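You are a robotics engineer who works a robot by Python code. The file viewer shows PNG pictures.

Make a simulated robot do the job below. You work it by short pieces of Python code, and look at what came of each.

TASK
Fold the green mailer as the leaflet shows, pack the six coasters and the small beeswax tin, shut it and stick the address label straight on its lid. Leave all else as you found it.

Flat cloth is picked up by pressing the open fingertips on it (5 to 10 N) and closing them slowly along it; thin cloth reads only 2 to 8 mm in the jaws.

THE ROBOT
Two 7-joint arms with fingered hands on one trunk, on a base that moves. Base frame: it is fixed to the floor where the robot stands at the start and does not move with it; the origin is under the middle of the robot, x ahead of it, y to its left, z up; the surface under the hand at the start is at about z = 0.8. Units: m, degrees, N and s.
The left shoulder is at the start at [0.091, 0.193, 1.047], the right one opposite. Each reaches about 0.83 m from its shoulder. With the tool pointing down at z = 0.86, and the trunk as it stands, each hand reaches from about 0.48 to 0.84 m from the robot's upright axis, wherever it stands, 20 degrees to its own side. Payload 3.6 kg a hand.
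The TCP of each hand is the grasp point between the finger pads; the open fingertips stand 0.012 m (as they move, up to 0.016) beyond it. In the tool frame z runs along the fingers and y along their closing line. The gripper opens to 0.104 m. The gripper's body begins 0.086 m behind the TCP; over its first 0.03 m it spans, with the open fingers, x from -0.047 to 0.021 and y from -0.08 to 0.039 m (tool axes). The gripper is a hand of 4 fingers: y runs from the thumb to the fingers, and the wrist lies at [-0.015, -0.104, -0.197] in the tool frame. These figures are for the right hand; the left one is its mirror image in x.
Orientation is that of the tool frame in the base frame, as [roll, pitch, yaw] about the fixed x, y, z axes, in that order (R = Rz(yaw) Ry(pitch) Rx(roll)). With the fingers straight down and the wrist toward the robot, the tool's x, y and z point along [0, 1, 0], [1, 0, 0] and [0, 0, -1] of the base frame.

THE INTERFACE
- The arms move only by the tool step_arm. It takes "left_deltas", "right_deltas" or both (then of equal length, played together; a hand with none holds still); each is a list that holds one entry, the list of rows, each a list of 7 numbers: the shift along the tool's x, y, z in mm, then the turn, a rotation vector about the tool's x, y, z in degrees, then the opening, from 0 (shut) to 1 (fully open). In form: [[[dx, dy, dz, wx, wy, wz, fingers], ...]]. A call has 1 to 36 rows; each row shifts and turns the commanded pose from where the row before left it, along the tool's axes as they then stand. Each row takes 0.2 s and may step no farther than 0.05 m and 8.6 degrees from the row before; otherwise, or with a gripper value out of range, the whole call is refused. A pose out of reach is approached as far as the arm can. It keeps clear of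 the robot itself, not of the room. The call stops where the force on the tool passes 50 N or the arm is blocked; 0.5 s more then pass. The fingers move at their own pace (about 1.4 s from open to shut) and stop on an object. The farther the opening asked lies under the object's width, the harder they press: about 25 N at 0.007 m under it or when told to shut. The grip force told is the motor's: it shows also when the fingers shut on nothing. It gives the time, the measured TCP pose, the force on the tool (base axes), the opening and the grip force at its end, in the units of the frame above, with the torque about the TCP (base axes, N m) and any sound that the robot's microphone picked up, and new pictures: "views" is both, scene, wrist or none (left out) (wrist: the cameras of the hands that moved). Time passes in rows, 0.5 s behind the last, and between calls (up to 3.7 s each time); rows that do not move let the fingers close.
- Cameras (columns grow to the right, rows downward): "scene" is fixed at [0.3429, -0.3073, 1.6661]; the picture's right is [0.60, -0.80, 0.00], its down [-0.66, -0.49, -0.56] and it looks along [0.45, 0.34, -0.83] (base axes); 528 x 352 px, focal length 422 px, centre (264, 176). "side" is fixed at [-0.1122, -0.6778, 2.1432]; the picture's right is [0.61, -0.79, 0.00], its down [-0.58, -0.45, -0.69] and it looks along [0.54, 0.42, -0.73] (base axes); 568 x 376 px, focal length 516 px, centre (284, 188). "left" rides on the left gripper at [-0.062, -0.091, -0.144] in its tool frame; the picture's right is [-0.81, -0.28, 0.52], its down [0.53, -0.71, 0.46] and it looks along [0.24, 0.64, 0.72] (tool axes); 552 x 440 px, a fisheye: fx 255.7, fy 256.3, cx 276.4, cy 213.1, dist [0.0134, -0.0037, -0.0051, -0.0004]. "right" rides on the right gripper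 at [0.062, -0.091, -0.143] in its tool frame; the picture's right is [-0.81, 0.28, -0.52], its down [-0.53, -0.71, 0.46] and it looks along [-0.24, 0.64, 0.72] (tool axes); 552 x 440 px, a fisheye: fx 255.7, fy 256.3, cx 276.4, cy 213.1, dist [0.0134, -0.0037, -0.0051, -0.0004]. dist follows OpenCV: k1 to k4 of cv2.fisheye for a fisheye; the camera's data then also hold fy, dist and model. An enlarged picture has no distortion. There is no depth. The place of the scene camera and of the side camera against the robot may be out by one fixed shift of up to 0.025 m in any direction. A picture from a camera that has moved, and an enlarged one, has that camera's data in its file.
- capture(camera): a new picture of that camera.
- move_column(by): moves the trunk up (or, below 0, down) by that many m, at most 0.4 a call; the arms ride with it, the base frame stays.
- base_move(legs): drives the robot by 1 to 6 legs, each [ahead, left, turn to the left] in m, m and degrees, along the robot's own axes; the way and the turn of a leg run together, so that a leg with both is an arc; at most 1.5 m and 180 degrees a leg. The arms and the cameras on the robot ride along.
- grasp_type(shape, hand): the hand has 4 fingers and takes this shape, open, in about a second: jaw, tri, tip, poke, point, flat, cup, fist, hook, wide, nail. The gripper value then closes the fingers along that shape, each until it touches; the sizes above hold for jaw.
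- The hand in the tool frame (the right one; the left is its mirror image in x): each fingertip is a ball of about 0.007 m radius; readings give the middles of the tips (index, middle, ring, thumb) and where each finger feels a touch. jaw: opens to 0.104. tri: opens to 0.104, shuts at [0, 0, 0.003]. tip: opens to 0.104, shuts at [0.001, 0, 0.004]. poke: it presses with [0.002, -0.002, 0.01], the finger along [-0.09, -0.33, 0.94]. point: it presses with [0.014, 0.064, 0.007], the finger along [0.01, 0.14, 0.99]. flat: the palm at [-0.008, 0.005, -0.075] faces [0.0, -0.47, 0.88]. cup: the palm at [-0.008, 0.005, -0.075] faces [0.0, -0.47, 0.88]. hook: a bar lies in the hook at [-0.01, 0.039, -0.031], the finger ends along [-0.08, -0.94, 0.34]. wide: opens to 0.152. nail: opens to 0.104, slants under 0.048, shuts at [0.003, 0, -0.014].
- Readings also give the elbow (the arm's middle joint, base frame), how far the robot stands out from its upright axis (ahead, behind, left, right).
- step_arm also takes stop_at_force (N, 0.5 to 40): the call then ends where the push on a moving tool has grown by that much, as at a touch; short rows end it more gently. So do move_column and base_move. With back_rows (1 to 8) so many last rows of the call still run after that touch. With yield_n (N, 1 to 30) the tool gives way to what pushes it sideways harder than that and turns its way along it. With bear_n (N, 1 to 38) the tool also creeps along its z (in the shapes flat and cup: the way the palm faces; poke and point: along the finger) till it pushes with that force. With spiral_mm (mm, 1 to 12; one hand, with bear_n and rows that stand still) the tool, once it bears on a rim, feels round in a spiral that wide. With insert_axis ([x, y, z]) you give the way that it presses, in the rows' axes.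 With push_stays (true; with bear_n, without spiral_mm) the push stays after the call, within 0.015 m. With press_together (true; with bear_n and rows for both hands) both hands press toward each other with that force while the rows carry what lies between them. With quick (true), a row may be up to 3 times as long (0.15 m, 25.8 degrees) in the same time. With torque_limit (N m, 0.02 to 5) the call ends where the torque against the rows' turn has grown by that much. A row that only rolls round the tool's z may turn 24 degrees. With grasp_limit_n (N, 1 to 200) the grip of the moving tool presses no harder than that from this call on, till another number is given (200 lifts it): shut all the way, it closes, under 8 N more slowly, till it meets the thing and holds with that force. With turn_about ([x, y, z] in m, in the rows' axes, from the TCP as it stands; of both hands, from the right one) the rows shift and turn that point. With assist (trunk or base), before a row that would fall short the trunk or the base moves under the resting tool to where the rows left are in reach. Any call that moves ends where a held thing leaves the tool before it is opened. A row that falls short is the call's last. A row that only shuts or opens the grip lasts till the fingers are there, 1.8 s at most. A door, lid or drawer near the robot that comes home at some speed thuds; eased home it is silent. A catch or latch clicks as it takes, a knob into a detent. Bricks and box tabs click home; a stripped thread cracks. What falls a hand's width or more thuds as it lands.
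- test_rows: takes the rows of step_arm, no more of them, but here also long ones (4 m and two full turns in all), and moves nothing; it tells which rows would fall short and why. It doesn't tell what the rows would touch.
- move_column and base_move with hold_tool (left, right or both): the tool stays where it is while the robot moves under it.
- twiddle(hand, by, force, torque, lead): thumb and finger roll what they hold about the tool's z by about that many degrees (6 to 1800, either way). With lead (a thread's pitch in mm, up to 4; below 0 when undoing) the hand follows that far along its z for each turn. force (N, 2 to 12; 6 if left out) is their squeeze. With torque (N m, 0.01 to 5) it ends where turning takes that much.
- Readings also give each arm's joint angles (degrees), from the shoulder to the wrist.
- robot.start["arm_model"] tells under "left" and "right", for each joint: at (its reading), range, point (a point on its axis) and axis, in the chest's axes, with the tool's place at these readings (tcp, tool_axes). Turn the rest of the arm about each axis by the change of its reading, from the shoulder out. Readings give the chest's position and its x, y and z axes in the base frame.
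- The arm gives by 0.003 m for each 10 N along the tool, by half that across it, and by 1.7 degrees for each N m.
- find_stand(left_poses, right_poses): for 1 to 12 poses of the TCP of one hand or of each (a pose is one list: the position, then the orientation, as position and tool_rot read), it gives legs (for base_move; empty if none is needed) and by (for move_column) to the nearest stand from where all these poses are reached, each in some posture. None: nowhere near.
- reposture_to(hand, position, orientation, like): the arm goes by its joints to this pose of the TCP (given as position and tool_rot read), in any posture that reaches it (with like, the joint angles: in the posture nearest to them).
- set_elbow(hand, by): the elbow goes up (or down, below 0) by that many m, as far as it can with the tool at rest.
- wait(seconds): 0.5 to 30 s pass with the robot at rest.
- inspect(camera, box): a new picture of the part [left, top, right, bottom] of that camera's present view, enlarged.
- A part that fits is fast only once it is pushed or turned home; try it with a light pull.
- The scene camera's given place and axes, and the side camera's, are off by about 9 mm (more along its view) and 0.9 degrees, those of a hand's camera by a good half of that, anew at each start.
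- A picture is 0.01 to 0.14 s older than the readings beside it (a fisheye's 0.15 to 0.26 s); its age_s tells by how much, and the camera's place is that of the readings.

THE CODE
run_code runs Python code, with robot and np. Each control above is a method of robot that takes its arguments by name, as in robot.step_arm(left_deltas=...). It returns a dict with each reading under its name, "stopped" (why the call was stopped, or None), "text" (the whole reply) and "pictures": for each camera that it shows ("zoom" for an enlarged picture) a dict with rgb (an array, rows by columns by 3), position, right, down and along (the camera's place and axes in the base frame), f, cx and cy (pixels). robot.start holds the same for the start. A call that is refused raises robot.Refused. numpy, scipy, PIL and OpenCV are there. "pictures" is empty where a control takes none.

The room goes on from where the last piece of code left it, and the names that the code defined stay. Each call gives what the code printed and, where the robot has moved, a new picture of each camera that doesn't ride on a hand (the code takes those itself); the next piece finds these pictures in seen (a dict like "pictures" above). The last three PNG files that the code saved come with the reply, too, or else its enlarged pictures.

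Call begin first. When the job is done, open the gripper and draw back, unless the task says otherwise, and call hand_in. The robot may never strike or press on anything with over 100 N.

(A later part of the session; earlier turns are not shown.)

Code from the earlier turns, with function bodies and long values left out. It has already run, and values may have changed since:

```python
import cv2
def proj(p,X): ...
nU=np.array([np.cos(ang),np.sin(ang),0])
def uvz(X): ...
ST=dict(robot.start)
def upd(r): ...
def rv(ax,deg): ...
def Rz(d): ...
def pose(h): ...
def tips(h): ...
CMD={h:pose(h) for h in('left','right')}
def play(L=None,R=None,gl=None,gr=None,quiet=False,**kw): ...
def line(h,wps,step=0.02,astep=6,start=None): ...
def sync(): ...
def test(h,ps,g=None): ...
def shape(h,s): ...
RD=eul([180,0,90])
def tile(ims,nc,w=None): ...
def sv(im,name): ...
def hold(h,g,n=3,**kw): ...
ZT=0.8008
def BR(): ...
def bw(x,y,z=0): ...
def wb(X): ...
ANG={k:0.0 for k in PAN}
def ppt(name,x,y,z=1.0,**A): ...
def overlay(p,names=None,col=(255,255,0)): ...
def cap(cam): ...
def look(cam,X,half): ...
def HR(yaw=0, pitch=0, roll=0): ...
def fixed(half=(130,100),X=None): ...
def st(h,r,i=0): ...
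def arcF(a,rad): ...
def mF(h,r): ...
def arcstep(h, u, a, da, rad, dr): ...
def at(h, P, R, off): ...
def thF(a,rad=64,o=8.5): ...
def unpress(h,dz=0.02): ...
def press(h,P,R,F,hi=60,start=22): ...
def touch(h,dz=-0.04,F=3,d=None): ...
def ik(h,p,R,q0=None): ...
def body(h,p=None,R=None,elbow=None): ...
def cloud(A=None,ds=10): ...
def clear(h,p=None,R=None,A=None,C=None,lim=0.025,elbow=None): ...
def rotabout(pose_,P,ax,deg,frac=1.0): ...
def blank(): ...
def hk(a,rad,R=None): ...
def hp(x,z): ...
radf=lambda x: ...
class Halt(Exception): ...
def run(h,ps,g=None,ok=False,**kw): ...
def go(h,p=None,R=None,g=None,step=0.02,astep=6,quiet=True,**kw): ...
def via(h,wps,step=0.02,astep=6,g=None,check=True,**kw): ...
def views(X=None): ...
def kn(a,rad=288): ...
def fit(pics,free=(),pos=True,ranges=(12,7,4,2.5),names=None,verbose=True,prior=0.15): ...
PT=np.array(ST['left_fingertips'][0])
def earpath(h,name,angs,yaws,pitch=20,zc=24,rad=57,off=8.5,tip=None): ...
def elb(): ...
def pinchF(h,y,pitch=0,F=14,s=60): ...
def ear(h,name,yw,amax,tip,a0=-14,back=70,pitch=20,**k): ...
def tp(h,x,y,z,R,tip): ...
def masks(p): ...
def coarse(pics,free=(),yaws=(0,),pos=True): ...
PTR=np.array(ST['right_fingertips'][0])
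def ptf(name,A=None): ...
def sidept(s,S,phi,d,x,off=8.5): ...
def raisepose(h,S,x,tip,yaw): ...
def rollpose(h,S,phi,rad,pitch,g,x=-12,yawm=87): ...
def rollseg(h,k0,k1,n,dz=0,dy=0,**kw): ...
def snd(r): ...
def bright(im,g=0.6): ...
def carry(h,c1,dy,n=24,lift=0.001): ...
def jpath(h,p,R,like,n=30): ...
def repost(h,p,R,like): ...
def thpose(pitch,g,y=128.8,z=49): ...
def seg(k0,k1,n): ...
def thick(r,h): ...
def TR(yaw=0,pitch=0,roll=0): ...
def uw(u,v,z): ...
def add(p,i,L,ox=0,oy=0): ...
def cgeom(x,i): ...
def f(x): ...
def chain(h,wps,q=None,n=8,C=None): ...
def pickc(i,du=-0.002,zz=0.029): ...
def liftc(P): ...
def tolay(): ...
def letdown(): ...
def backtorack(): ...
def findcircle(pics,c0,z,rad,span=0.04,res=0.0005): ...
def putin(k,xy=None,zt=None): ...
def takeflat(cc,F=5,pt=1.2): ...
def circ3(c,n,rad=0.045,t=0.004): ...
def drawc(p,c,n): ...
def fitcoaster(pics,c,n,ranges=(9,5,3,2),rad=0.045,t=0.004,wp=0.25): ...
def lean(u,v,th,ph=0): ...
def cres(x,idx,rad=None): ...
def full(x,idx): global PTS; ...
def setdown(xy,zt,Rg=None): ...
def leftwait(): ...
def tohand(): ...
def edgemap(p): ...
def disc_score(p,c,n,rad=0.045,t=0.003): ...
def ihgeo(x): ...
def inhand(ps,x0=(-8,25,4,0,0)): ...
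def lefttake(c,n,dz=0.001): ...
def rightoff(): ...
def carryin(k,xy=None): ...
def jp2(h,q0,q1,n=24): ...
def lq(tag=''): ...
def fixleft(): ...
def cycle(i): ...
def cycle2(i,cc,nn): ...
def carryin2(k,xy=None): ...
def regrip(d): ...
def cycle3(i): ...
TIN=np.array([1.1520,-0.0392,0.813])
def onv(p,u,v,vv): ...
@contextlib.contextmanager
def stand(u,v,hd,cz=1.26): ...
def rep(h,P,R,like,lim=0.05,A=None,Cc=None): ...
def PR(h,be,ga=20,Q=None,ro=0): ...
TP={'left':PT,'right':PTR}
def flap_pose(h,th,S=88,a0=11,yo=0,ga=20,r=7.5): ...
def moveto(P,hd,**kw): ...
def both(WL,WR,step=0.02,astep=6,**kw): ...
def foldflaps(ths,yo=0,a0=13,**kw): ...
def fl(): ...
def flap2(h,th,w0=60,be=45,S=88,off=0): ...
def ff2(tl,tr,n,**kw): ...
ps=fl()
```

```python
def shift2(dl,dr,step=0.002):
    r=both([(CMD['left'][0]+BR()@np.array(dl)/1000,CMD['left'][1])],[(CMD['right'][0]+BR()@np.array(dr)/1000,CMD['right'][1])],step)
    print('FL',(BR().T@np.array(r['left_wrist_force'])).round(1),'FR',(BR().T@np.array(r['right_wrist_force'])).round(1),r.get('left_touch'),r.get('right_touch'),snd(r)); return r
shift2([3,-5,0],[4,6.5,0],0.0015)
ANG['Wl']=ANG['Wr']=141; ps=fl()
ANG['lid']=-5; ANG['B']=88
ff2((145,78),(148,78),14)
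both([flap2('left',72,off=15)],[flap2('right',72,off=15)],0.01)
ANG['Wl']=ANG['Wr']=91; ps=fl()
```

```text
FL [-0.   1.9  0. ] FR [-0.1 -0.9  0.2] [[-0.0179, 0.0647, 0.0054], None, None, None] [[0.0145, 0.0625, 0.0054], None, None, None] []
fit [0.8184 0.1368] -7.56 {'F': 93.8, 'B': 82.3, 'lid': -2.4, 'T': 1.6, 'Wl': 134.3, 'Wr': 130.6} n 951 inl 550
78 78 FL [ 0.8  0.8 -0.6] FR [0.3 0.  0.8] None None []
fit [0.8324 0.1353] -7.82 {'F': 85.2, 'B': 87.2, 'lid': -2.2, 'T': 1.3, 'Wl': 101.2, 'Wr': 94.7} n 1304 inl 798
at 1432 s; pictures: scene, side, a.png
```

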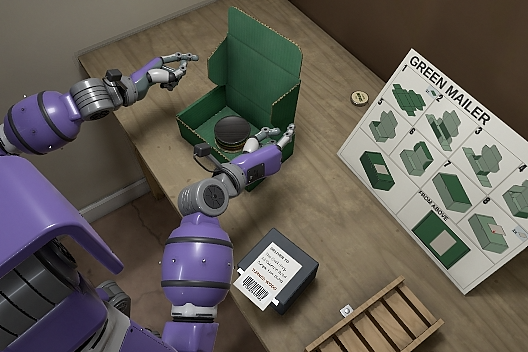

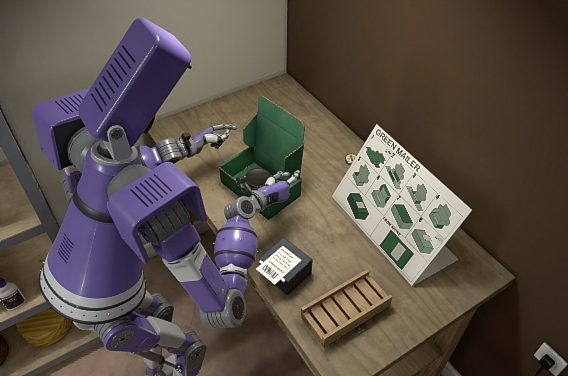

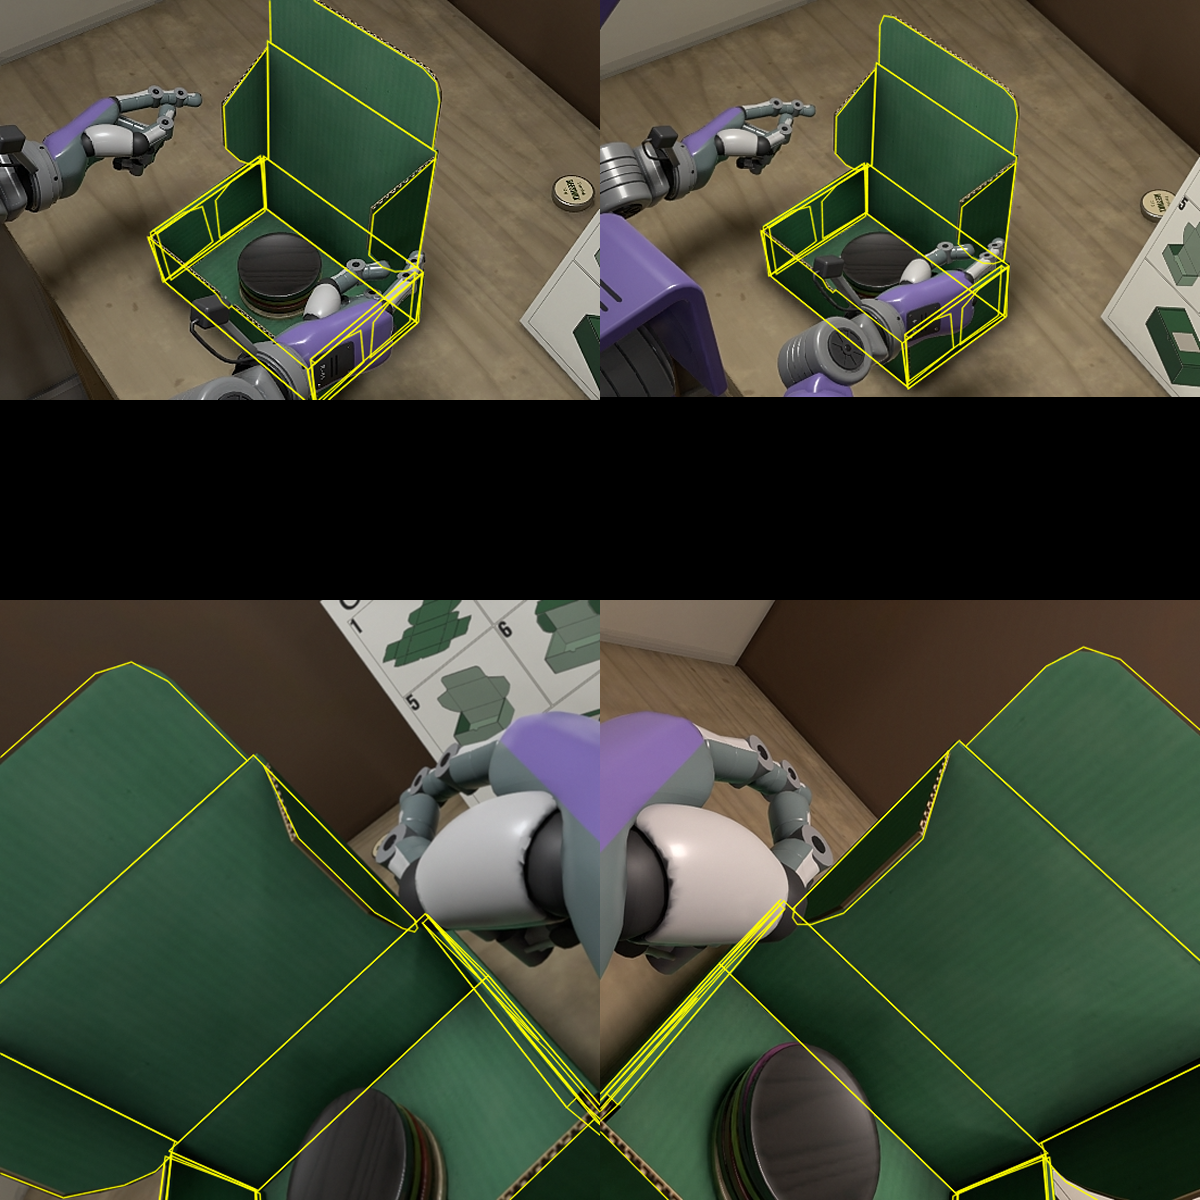

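```python
def rel(a,l,z):
    x,y,h0=ST['robot x, y, heading']; return np.array([x,y,0])+Rz(h0)@[a,l,z]
def relR(yaw=0,pitch=0,roll=0): return Rz(ST['robot x, y, heading'][2]+yaw)@rv([0,1,0],-pitch)@rv([1,0,0],roll)@RD
Qr=Rz(ST['robot x, y, heading'][2])
RL=PR('left',38,20,Qr); RR=PR('right',38,20,Qr)
both([(CMD['left'][0]+BR()@[-0.01,0.04,0.02],CMD['left'][1]),(at('left',rel(0.55,0.30,1.08),RL,PT),RL)],[(CMD['right'][0]+BR()@[-0.01,-0.04,0.02],CMD['right'][1]),(at('right',rel(0.53,-0.28,1.08),RR,PTR),RR)],0.02)
print(ST['left_joint angles'],ST['right_joint angles']); elb()
C=cloud()
SU,SV,SH,SZ=0.41,0.25,22,1.21
with stand(SU,SV,SH,SZ):
    q=[110,60,-125,125,20,-80,80]
    for P,R in [(uw(0.91,0.06,1.13),TR(15,0)),(uw(1.0,0.2,1.135),TR(10,0)),(TIN+[0,0,0.32],TR(7,1)),(TIN+[0,0,0.2],TR(7,1)),(TIN+[0,0,0.1],TR(7,1)),(TIN,TR(7,1))]:
        q=rep('right',P,R,q,lim=0.06)
        if P[2]>1.125 and P@nU<0.92: QR0=q.copy(); d=Rz(-SH+18.8)@(P-uw(SU,SV,0)); print(d)
PRK=(rel(d[0],d[1],1.18),relR(15-SH,0)); q1,e=ik('right',*PRK,QR0); print(e); jp2('right',np.array(ST['right_joint angles'],float),q1)
```

```text
[12.0, 42.3, 0.5, 131.4, 7.7, -48.9, 114.3] [12.8, 54.4, -10.4, 136.3, -3.2, -52.2, 134.7]
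  elbows L uvz [0.209 0.661 1.025] R [0.284, -0.2758, 1.0699]
    [143.  94. -91. 128.  82. -86.  41.] 0.0 elb [ 0.66 -0.19  1.21] sw 0.314 {}
[ 0.3924 -0.3635  1.13  ]
    [136.  62. -94. 109.  74. -82.  60.] 0.0 elb [ 0.78 -0.09  1.27] sw 0.395 {}
    [130.  31. -95.  70.  71. -76.  56.] 0.0 elb [0.84 0.07 1.28] sw 0.526 {}
    [ 119.   33. -100.   75.   63.  -66.   65.] 0.0 elb [0.85 0.06 1.23] sw 0.51 {}
    [ 110.   31. -103.   72.   55.  -58.   72.] 0.0 elb [0.85 0.07 1.18] sw 0.519 {'flange-leaflet': 58}
    [ 100.   26. -105.   61.   48.  -48.   75.] 0.0 elb [0.84 0.1  1.13] sw 0.546 {'wrist-leaflet': 40, 'flange-leaflet': 52, 'forearm-leaflet': 39, 'forearm-lid': 43}
0.0013084899934823519
[ 13.  54. -10. 136.  -3. -52. 135.] [140.  91. -95. 126.  81. -84.  41.] 
    [ 0.682 -0.032  1.068] [0.775 0.15  1.18 ] tilt 70 {} elbow [ 0.38 -0.23  1.26]
at 1435 s; pictures: scene, side
```

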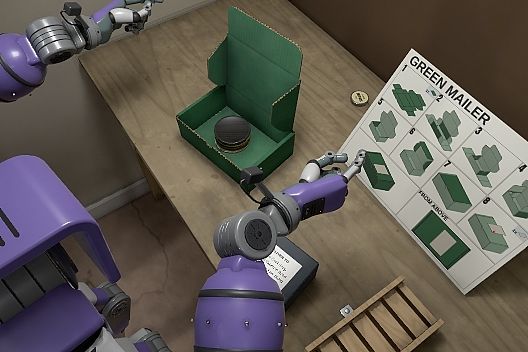

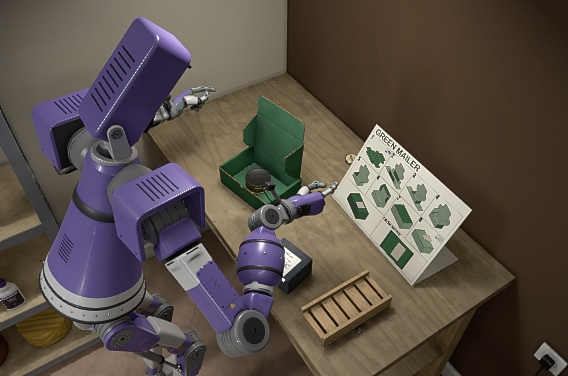

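```python
shape('right','tri')
PRK=(rel(0.528,-0.267,1.185),relR(10-SH,0)); LKR=[132,60,-94,109,70,-82,60]
q1,e=ik('right',*PRK,LKR); jp2('right',np.array(ST['right_joint angles'],float),q1)
repost('right',*PRK,LKR)
moveto(uw(SU,SV,0),SH-18.8)
print(ST['stands out'],uvz(pose('right')[0]),uvz(tips('left')[0]),ST['right_joint angles'])
```

```text
[ 13.  54. -10. 136.  -3. -52. 135.] [131.  59. -94. 106.  73. -81.  59.] 
    [0.754 0.086 1.065] [0.811 0.189 1.185] tilt 69 {} elbow [ 0.52 -0.15  1.32]
q0 [ 12.8  54.4 -10.4 136.3  -3.2 -52.3 134.7] q1 [131.  59. -94. 106.  73. -81.  59.] 0.0
tcp range [ -45. -315.  264.] [  21. -214.  384.] {}
  right p [0.7828, -0.1765, 1.184] e [-180.0, 0.1, 68.8] F [-0.2, 0.2, 0.2] w 0.0966 gf 0.1 q [128.5, 59.5, -91.2, 106.5, 72.3, -82.9, 58.8]
[[0.17241237251535885, -0.038975232543124544, 0.0], [0.0, 0.0, 12.2]] None [0.4702, 0.1027, 2.5] []
  elbows L uvz [0.305 0.645 1.026] R [0.7082, -0.3344, 1.3114]
[0.604, 0.26, 0.482, 0.513] [1.0005 0.1973 1.1834] [0.813  0.7329 1.0818] [128.5, 59.5, -91.2, 106.4, 72.3, -82.9, 58.8]
at 1443 s; pictures: scene, side
```

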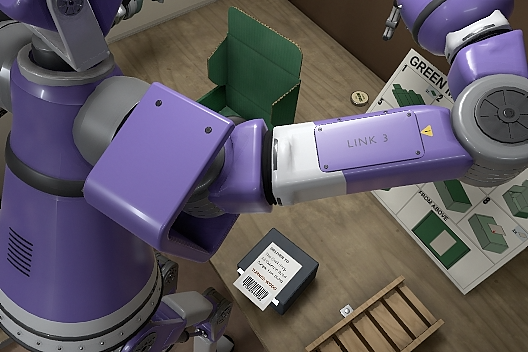

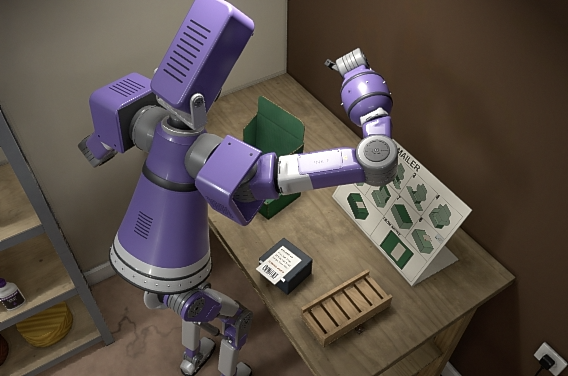

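```python
RT=TR(7,1)
via('right',[(TIN+[0,0,0.33],RT)],0.02,g=0.72)
print(ST['right_joint angles'],clear('right',lim=0.07)); print(test('right',line('right',[(TIN-[0,0,0.005],RT)],0.03)))
p=cap('right'); sv(cv2.resize(bright(p['rgb']),None,fx=1.8,fy=1.8,interpolation=cv2.INTER_CUBIC),'a.png')
```

```text
[118.8, 29.0, -92.1, 67.6, 66.3, -73.5, 56.1] {}
every row is in reach
right fingertips at the last pose, as now bent (base frame): [[1.197, -0.038, 0.806], [1.193, -0.056, 0.806], [1.139, -0.061, 0.865], [1.108, -0.029, 0.806]]
at 1447 s; pictures: scene, side, a.png
```

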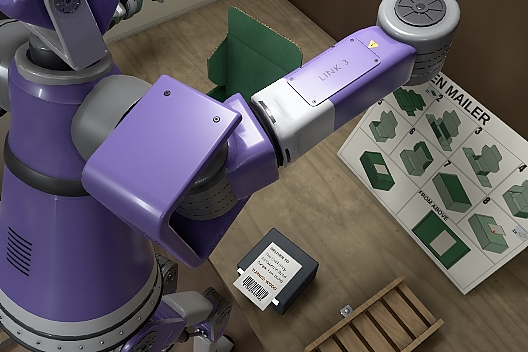

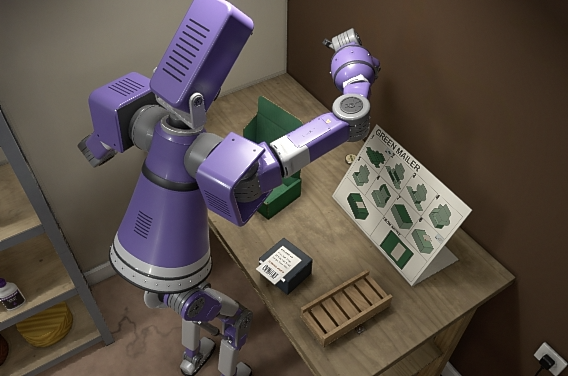

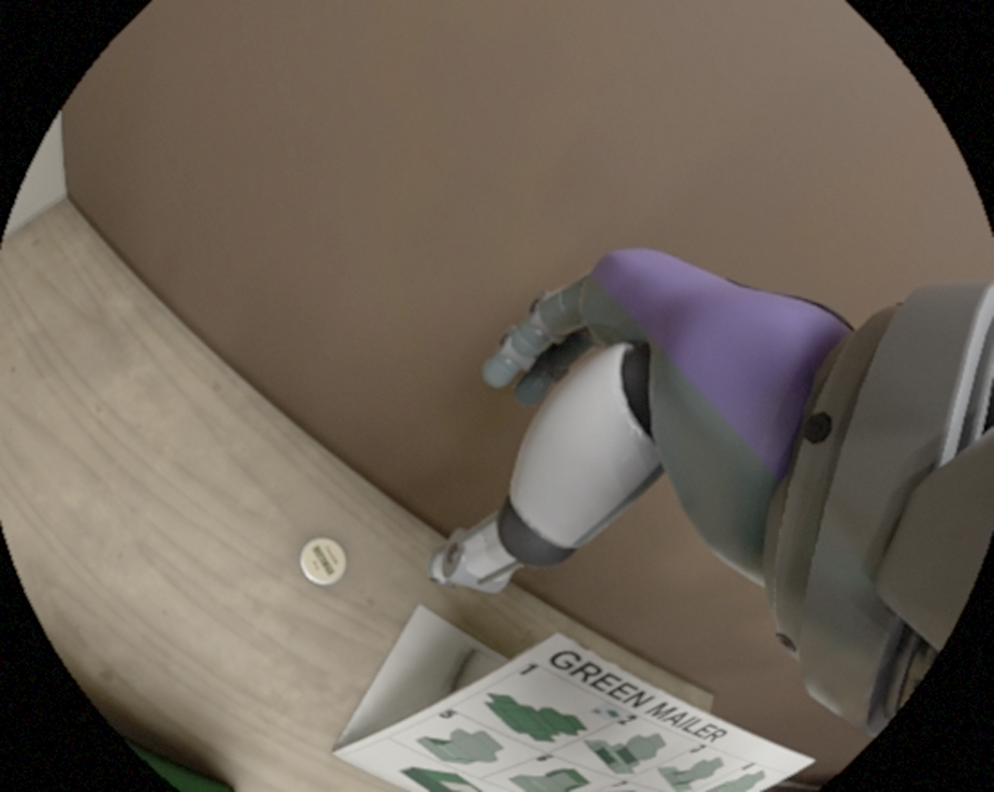

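```python
for dz in (0.22,0.14,0.08,0.04):
    r=go('right',TIN+[0,0,dz],step=0.02); cl=clear('right',lim=0.06); print(dz,r['right_joint angles'],uvz(np.array(r['right_elbow'])).round(3),cl,r['right_wrist_force'])
    if cl and min(v for k,v in cl.items() if 'table' not in k or 'palm' not in k)<22: raise Halt('close')
ps=[look('right',TIN,60),look('scene',TIN,40),look('side',TIN+[-0.1,0,0.2],70)]
ims=[]
for p in ps:
    im=p['rgb'].copy(); a=np.linspace(0,2*np.pi,60); cv2.polylines(im,[np.round(proj(p,TIN+0.0245*np.c_[np.cos(a),np.sin(a),0*a])*16).astype(np.int32)],True,(0,255,255),1,cv2.LINE_AA,4); ims.append(im)
sv(tile(ims,3,560),'a.png'); print([(t-TIN).round(4) for t in tips('right')])
```

```text
0.22 [109.0, 29.8, -95.6, 69.3, 58.8, -64.4, 62.8] [0.833 0.069 1.254] {} [-0.4, 0.3, 0.0]
0.14 [101.6, 27.9, -98.2, 65.6, 53.4, -57.1, 67.1] [0.835 0.08  1.216] {} [0.3, 0.4, -0.1]
0.08 [96.6, 24.9, -100.7, 59.4, 50.6, -50.7, 69.3] [0.83  0.096 1.184] {'flange-leaflet': 57, 'forearm-T': 49} [-0.1, -0.6, -0.6]
0.04 [92.1, 21.9, -100.4, 52.6, 48.7, -46.3, 69.0] [0.819 0.11  1.161] {'wrist-leaflet': 50, 'flange-leaflet': 56, 'forearm-T': 34} [0.0, 0.0, 0.1]
[array([0.0455, 0.0002, 0.0382]), array([ 0.0421, -0.0168,  0.0381]), array([-0.0109, -0.0224,  0.0958]), array([-0.0432,  0.0085,  0.037 ])]
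at 1452 s; pictures: scene, side, a.png
```

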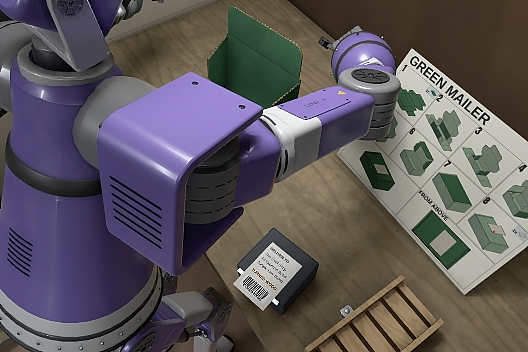

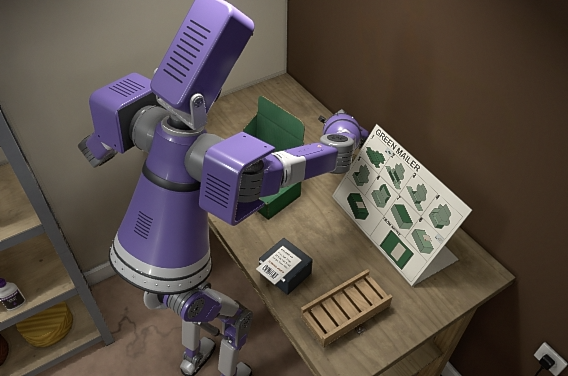

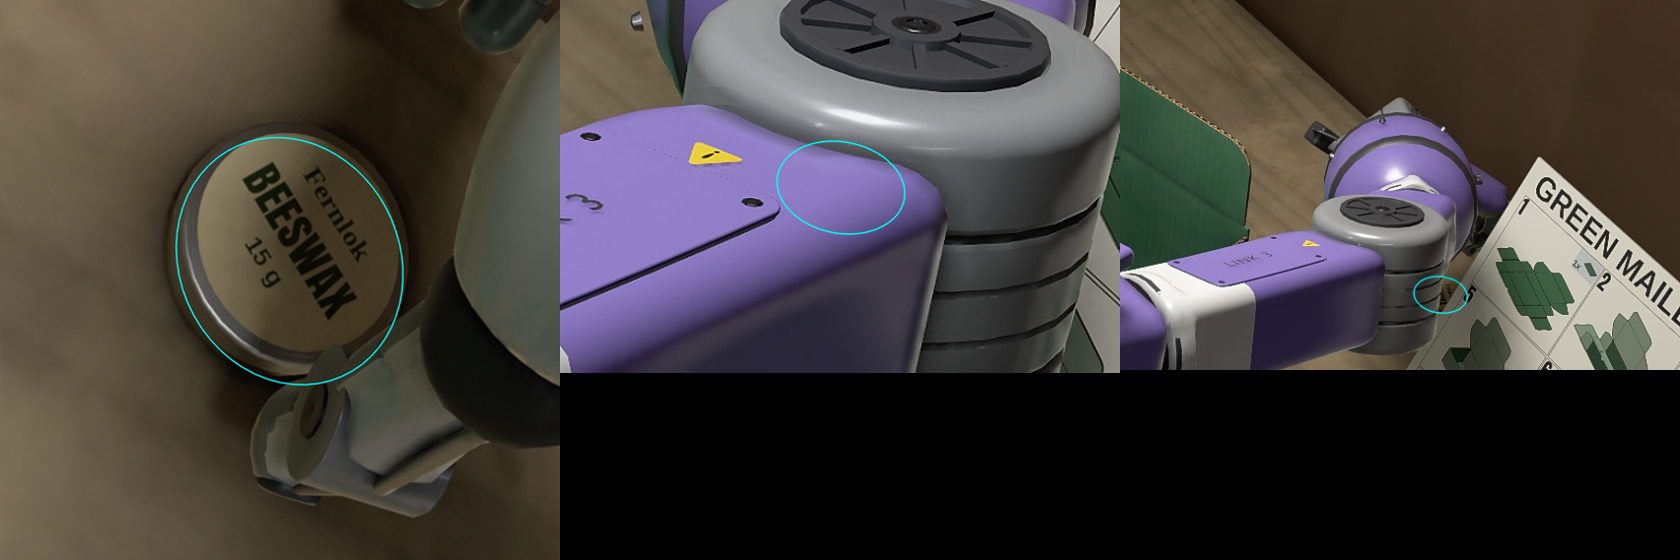

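```python
RT=TR(10,0.5); Pt=TIN+nU*0.002+RT[:,0]*0.0015
go('right',np.array([Pt[0],Pt[1],ZT+0.026]),RT,step=0.01,astep=2); print(clear('right',lim=0.06))
r=touch('right',-0.02,2.5); print(pose('right')[0][2]-ZT,r.get('right_touch'),clear('right',lim=0.06))
if pose('right')[0][2]-ZT>0.016: raise Halt('high')
go('right',CMD['right'][0]+[0,0,0.001])
r=hold('right',0.0,4,grasp_limit_n=8); print(r['right_gripper_width'],r['right_finger_force'],r.get('right_touch'),r['right_fingertips'],r['right_wrist_force'])
if not 0.04<r['right_gripper_width']<0.055: raise Halt('grip')
r=go('right',CMD['right'][0]+[0,0,0.025],step=0.005); print(r['right_gripper_width'],r.get('right_touch'),r['right_wrist_force'],snd(r))
sv(look('right',pose('right')[0],90)['rgb'],'a.png')
```

```text
{'wrist-leaflet': 39, 'flange-leaflet': 50, 'forearm-leaflet': 51, 'forearm-T': 31}
0.010200000000000098 [None, None, None, [0.0039, -0.0507, 0.0107]] {'wrist-leaflet': 36, 'flange-leaflet': 51, 'forearm-leaflet': 45, 'forearm-T': 27}
0.042 8.4 [[0.0058, 0.0197, 0.0044], [-0.008, 0.0212, 0.0042], None, [-0.0014, -0.0283, 0.0036]] [[0.0091, 0.0249, 0.0037], [-0.0095, 0.0257, 0.0035], [-0.0248, -0.0071, -0.0616], [0.0011, -0.0326, 0.003]] [-0.5, -0.3, 0.7]
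0.0419 [[0.0057, 0.0201, 0.0041], [-0.0083, 0.0205, 0.0054], None, [-0.0013, -0.0282, 0.0038]] [0.3, 0.5, 0.4] []
at 1460 s; pictures: scene, side, a.png
```

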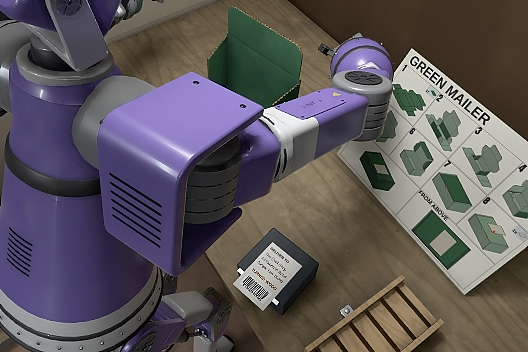

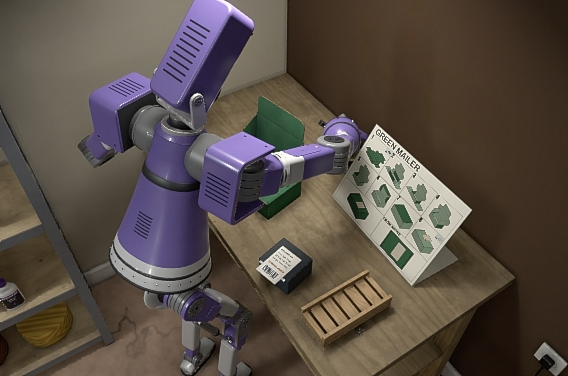

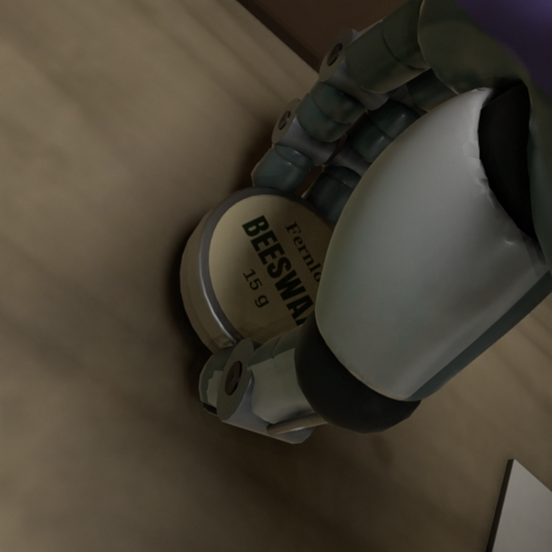

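```python
for dz in (0.08,0.16,0.25,0.33):
    r=go('right',Pt+[0,0,dz],step=0.018); cl=clear('right',lim=0.04); print(dz,r['right_gripper_width'],cl)
    if cl and min(cl.values())<18: raise Halt('close')
r=via('right',[(uw(1.0,0.2,1.15),TR(12,0))],0.018); print(r['right_gripper_width'],r['right_joint angles'])
r=upd(robot.base_move(legs=[[-0.19,0.05,0.0]])); sync(); print(r['stopped'],r['robot x, y, heading'],r['right_gripper_width'],r.get('right_touch'),uvz(pose('right')[0])); elb()
ps=fixed((130,100),bw(40,0,140)); fit(ps,('F','B','lid','T','Wl','Wr'))
for yw,ro in ((0,0),(10,0),(15,0),(10,-5)):
    R=HR(yw,0,ro); print(yw,ro,[clear('right',at('right',bw(-22,-52,z),R,[-0.001,-0.005,0]),R,lim=0.03) for z in(12,50,100,150)])
sv(tile([overlay(p) for p in ps],2,700),'a.png')
```

```text
0.08 0.0418 {}
0.16 0.0418 {}
0.25 0.0418 {}
0.33 0.0418 {}
0.0398 [123.3, 60.6, -91.1, 108.3, 69.3, -79.1, 58.6]
stopped in leg 1: the robot was blocked (the scanner: something stands in an arm's way); the commanded pose is now the measured one [0.3264, 0.1407, 2.6] 0.0417 [[0.0069, 0.0199, 0.0039], [-0.0074, 0.0205, 0.0043], None, [0.0002, -0.0278, 0.0037]] [0.8578 0.1876 1.1515]
  elbows L uvz [0.161 0.629 1.026] R [0.5685, -0.3061, 1.3011]
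fit [0.8328 0.1355] -7.65 {'F': 84.9, 'B': 85.5, 'lid': 0.7, 'T': -0.0, 'Wl': 101.2, 'Wr': 95.7} n 826 inl 632
0 0 [{'palm-Rr': 20, 'thenar-F': 17}, {'palm-Wr': 9}, {'palm-Wr': 8}, {'palm-Wr': 24}]
10 0 [{'palm-Rr': 29, 'palm-Wr': 26, 'thenar-F': 16}, {'palm-Wr': 15}, {'palm-Wr': 14}, {'palm-Wr': 28}]
15 0 [{'palm-Wr': 28, 'thenar-F': 16}, {'palm-Wr': 17}, {'palm-Wr': 17}, {}]
10 -5 [{'thenar-F': 15}, {'palm-Wr': 22}, {'palm-Wr': 21}, {}]
at 1474 s; pictures: scene, side, a.png
```

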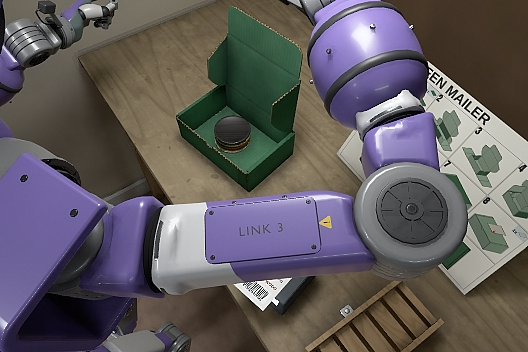

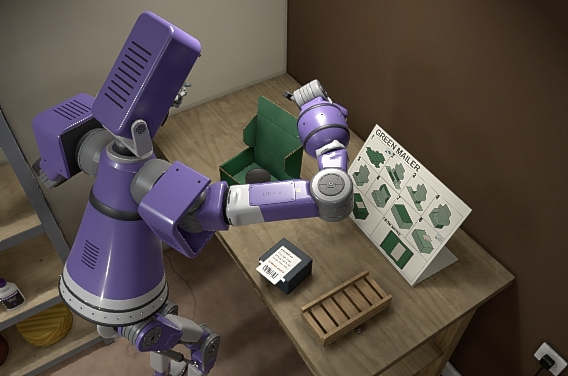

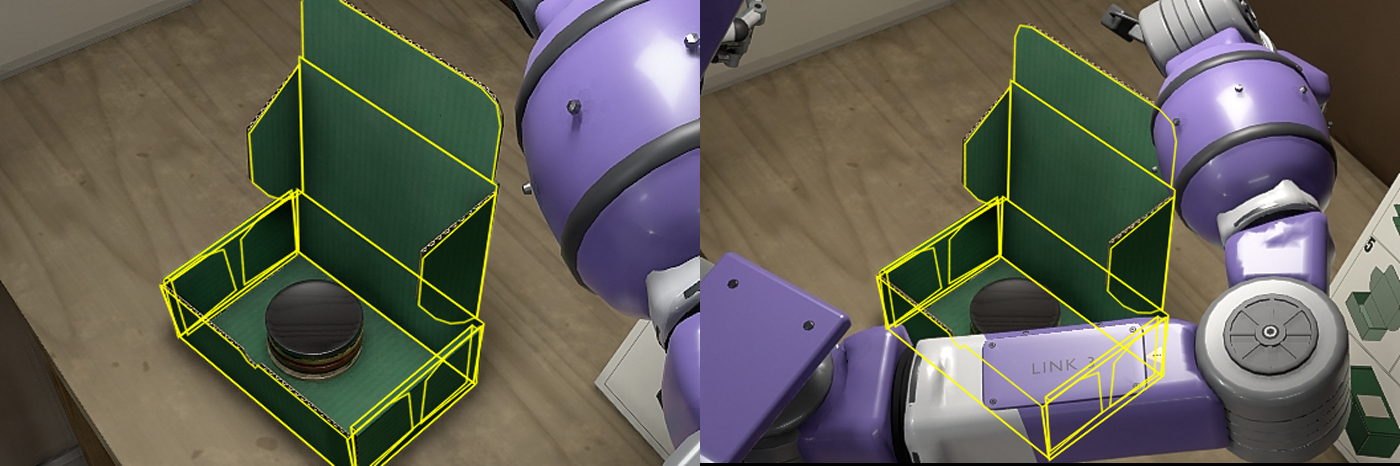

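```python
E=np.array(ST['left_elbow']); p0=look('side',E,70)
r=upd(robot.base_move(legs=[[0.0,0.0,-10.0]])); sync(); print(r['stopped'],r['robot x, y, heading'],r['right_gripper_width'],snd(r),uvz(pose('right')[0])); elb()
p1=look('side',E,70)
sv(tile([bright(p0['rgb']),bright(p1['rgb'])],2,700),'a.png')
S0=robot.start['pictures']['side']['rgb']; S1=cap('side')['rgb']
sv(np.hstack([cv2.resize(bright(x[60:376,0:150]),None,fx=3,fy=3,interpolation=cv2.INTER_CUBIC) for x in (S0,S1)]),'b.png')
```

```text
None [0.3278, 0.137, -6.9] 0.0417 ['stops so far: 1'] [0.8403 0.0883 1.1517]
  elbows L uvz [0.23  0.636 1.024] R [0.4875, -0.3397, 1.3015]
at 1475 s; pictures: scene, side, a.png, b.png
```

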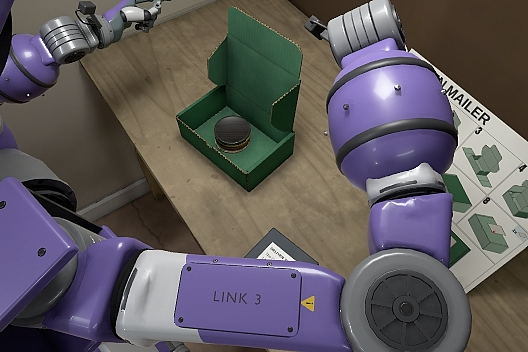

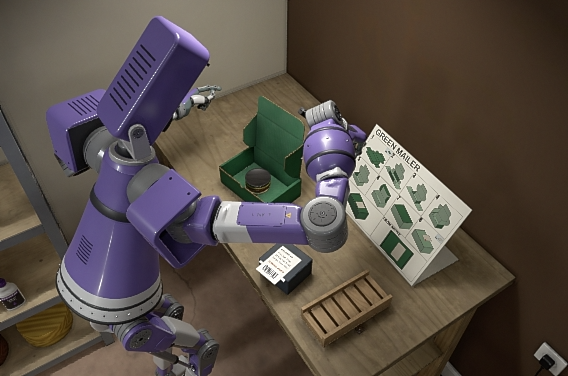

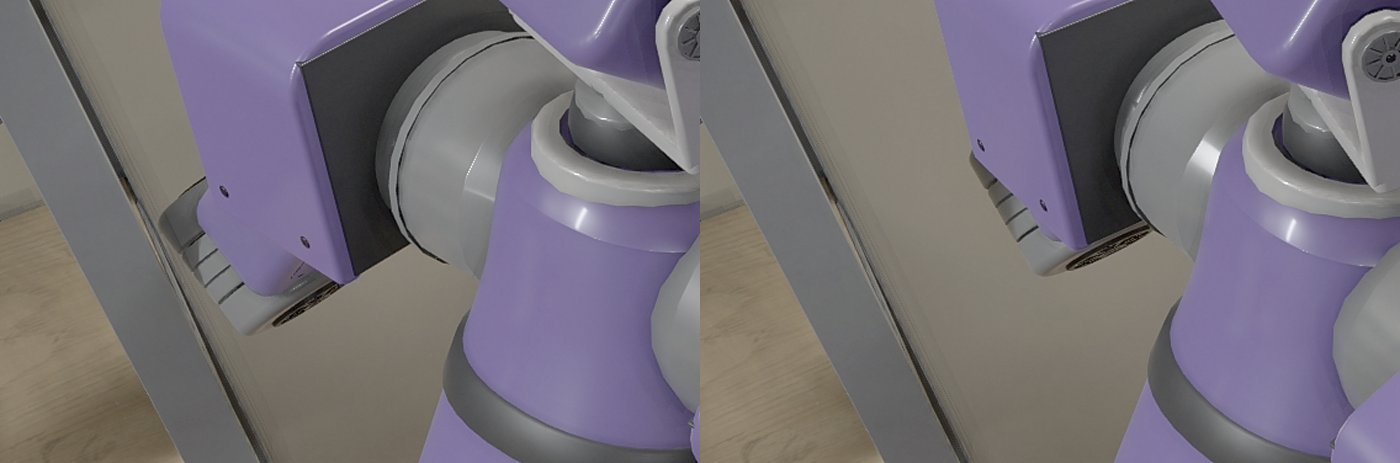

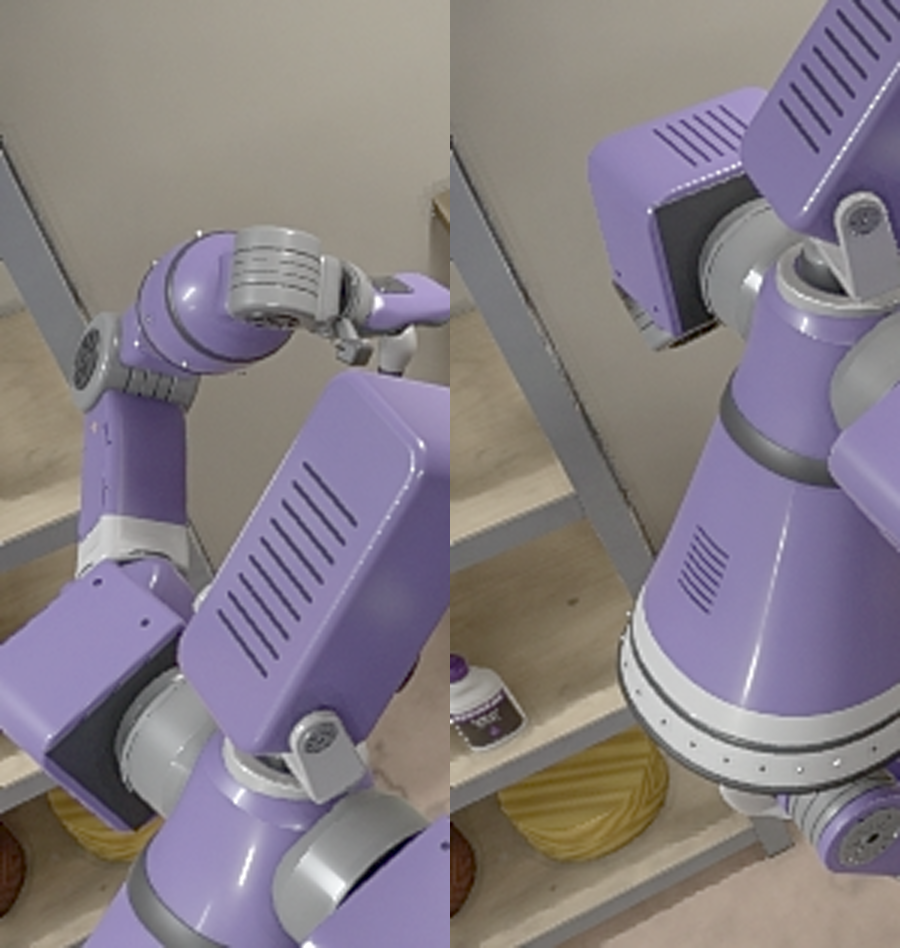

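```python
Rt=HR(12,0,-3); TO=[-0.001,-0.004,0]
def tinp(x,y,z,R=Rt): return (at('right',bw(x,y,z),R,TO),R)
wps=[tinp(-50,-220,320),tinp(-50,-70,260),tinp(-30,-52,190),tinp(-22,-52,110)]
print([clear('right',*w,lim=0.03) for w in wps])
r=via('right',wps,0.02,5); print(r['right_gripper_width'],r['right_joint angles'],clear('right',lim=0.03))
print(test('right',line('right',[tinp(-22,-52,8)],0.03)).split('\n')[0])
r=run('right',line('right',[tinp(-22,-52,45)],0.012),quiet=True); print(r['right_gripper_width'],r['right_wrist_force'],snd(r))
X=bw(-22,-52,30); ps=fixed((60,45),X)+[look('right',X,130),look('left',X,90)]
sv(tile([p['rgb'] for p in ps],2,600),'a.png')
```

```text
[{}, {}, {}, {'palm-Wr': 19}]
0.0422 [99.0, 22.4, -106.2, 105.7, 36.6, -70.5, 87.1] {'palm-Wr': 19}
every row is in reach
0.0422 [-1.4, -0.8, -0.2] ['stops so far: 1']
at 1482 s; pictures: scene, side, a.png
```

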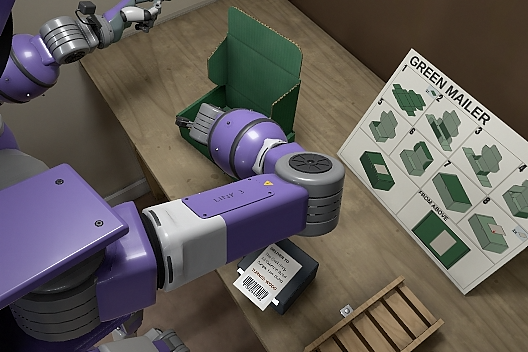

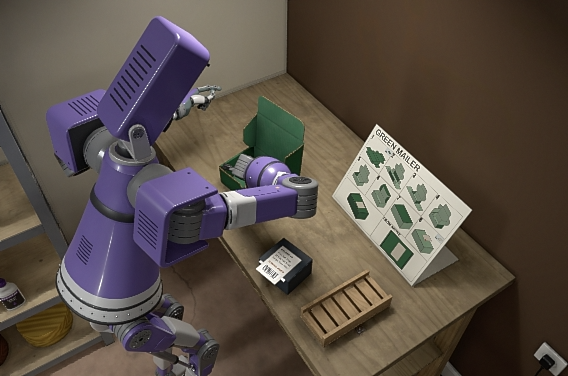

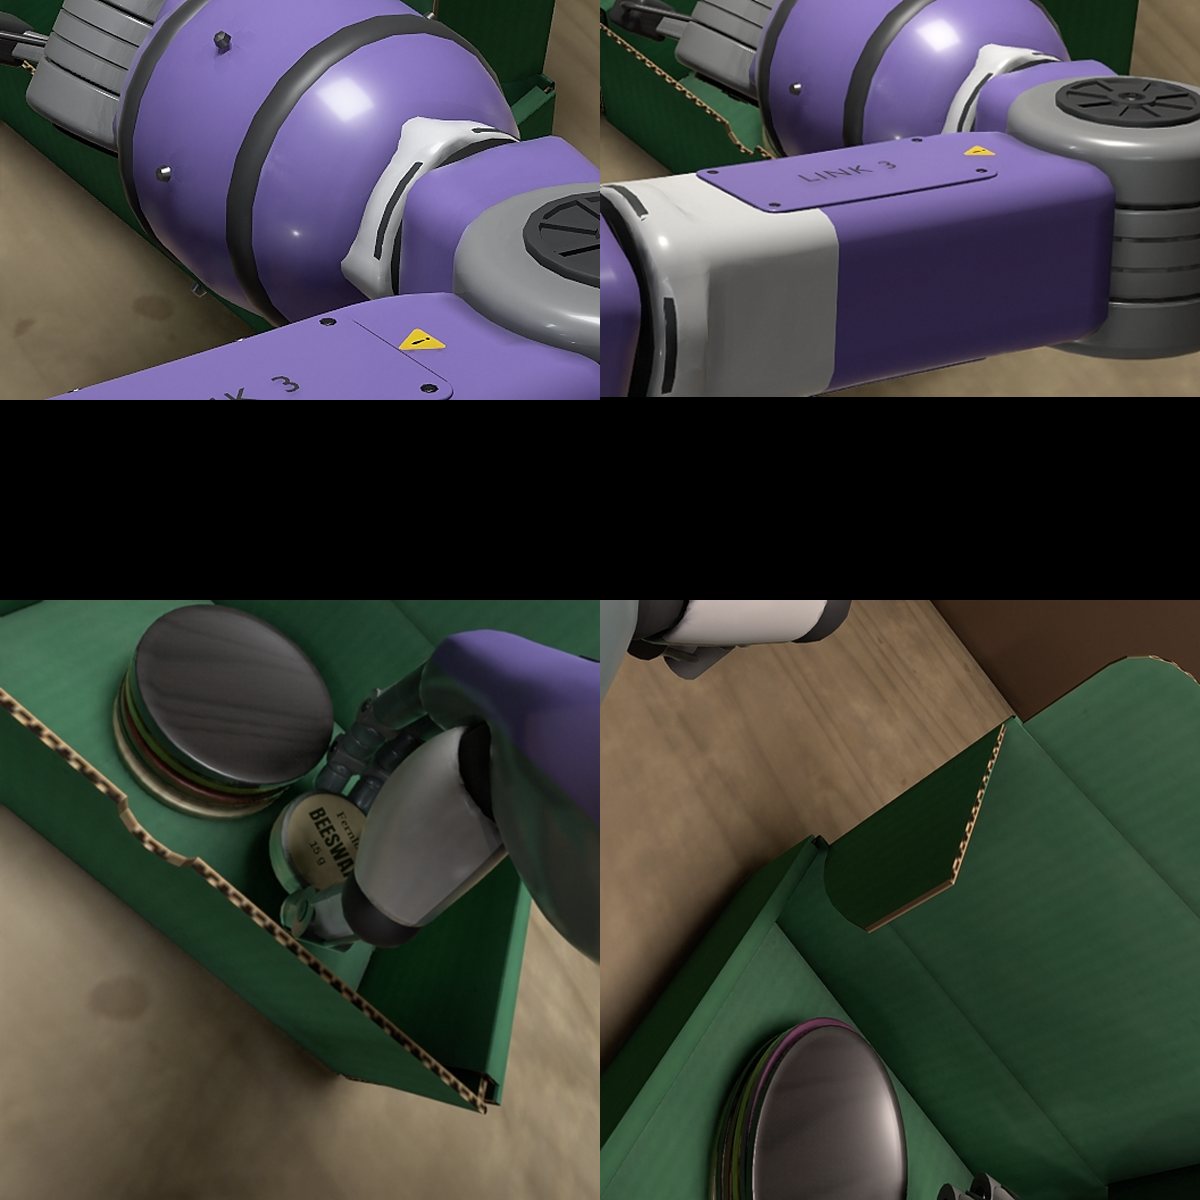

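```python
r=run('right',line('right',[tinp(-19,-56,35),tinp(-19,-56,24)],0.006),quiet=True)
r=touch('right',-0.02,2.5); print(wb(pose('right')[0]).round(1),r['right_gripper_width'],r.get('right_touch'))
r=run('right',[CMD['right']]*4,[0.5,0.58,0.58,0.58],quiet=True,ok=True); print(r['right_gripper_width'],r.get('right_touch'),snd(r))
if r['right_gripper_width']<0.052: r=hold('right',0.6,3,ok=True); print(r['right_gripper_width'],r.get('right_touch'))
go('right',CMD['right'][0]+[0,0,0.025],step=0.005)
r=via('right',[tinp(-22,-54,110),tinp(-40,-52,180),tinp(-90,-120,230)],0.018); print(snd(r))
X=bw(0,-20,30); ps=fixed((60,45),X)+[look('right',X,100),look('left',X,90)]
sv(tile([bright(p['rgb']) for p in ps],2,600),'a.png')
```

```text
[-16.  -54.7  15.2] 0.0419 [[0.0071, 0.019, 0.0042], [-0.0075, 0.0197, 0.004], None, [-0.0008, -0.0284, 0.0034]]
0.0608 None ['stops so far: 1']
['stops so far: 1']
at 1492 s; pictures: scene, side, a.png
```

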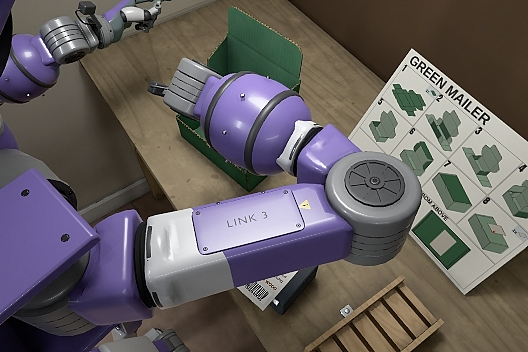

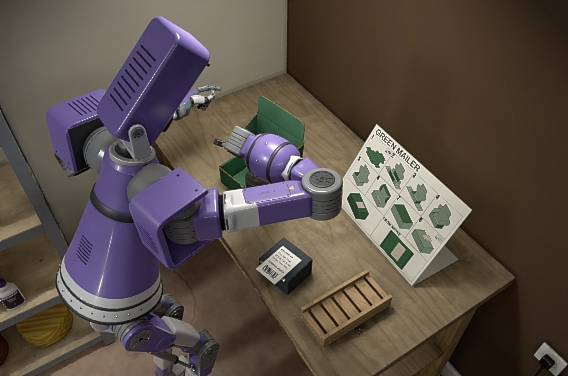

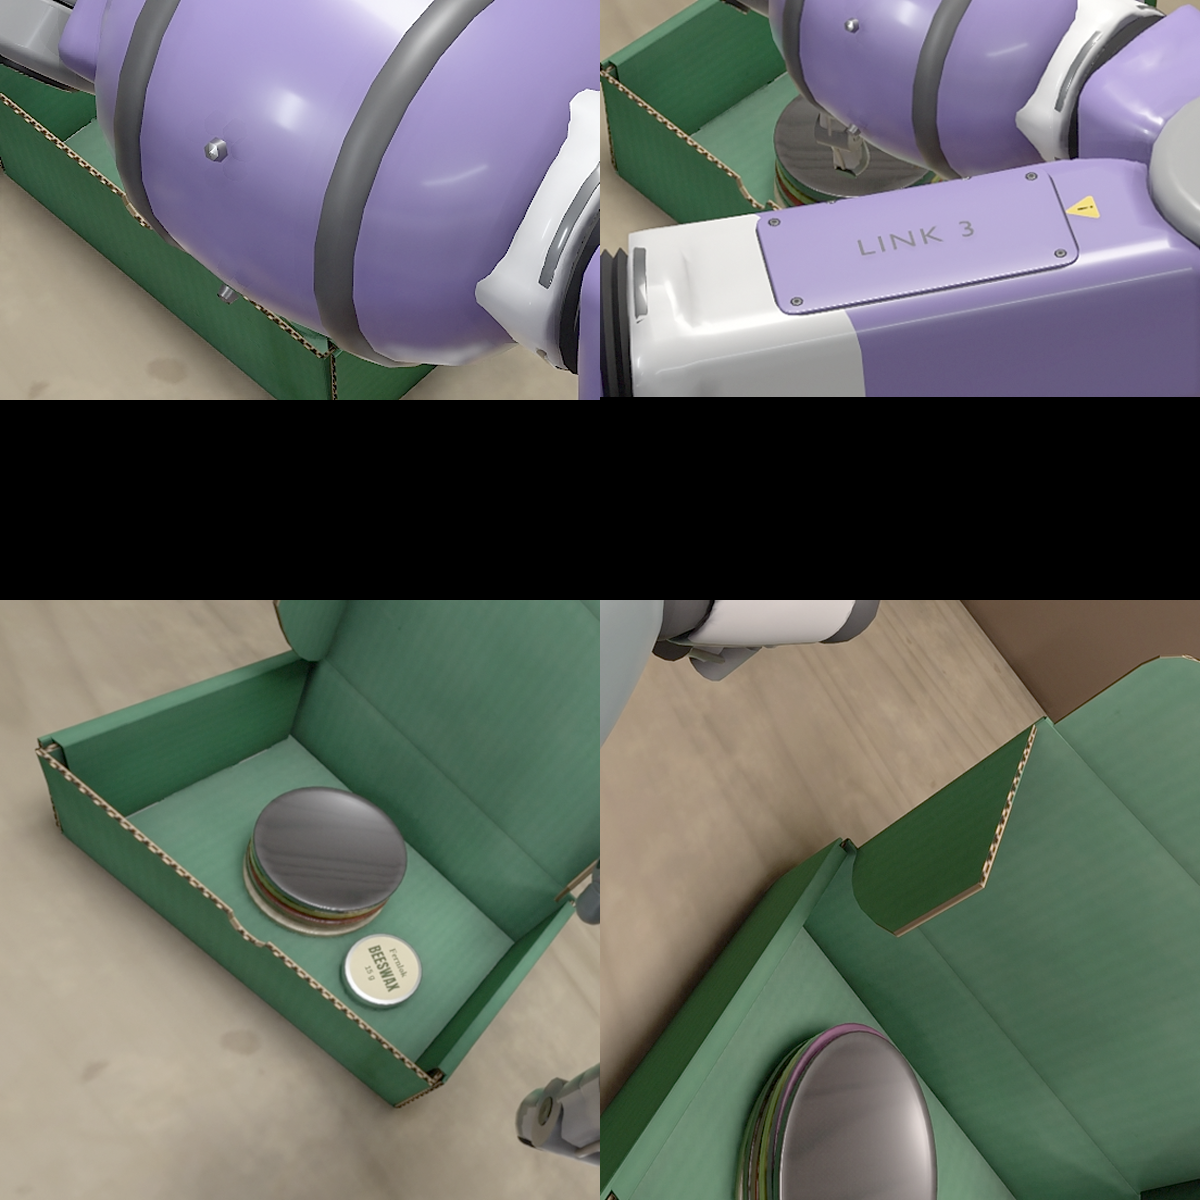

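```python
via('right',[(bw(-20,-170,190),HR(25,-12,0))],0.02)
pa=look('right',bw(0,112,5),45)
via('right',[(bw(-20,-260,230),HR(25,0,0))],0.025)
# left camera over the front left corner, looking at the right wall
RLk=PR('left',50,40); P=bw(-10,40,200)-RLk@np.array([0,0,0.0])
print(clear('left',P,RLk,lim=0.03)); via('left',[(CMD['left'][0]+BR()@[-0.03,-0.03,-0.02],PR('left',42,28)),(P+BR()@[-0.02,0,0],RLk)],0.02)
pb=look('left',bw(0,-112,5),55)
sv(tile([bright(pa['rgb']),bright(pb['rgb'])],2,800),'a.png'); print(wb(np.array(pa['position'])),wb(np.array(pb['position']))); lq()
```

```text
{}
[ -98.5409 -142.0466  353.0674] [-143.0446   36.2686  341.5553]
  Lq  [26.8, 32.9, -28.7, 135.5, -0.2, -73.7, 102.3] [0.3  0.6  0.99]
at 1498 s; pictures: scene, side, a.png
```

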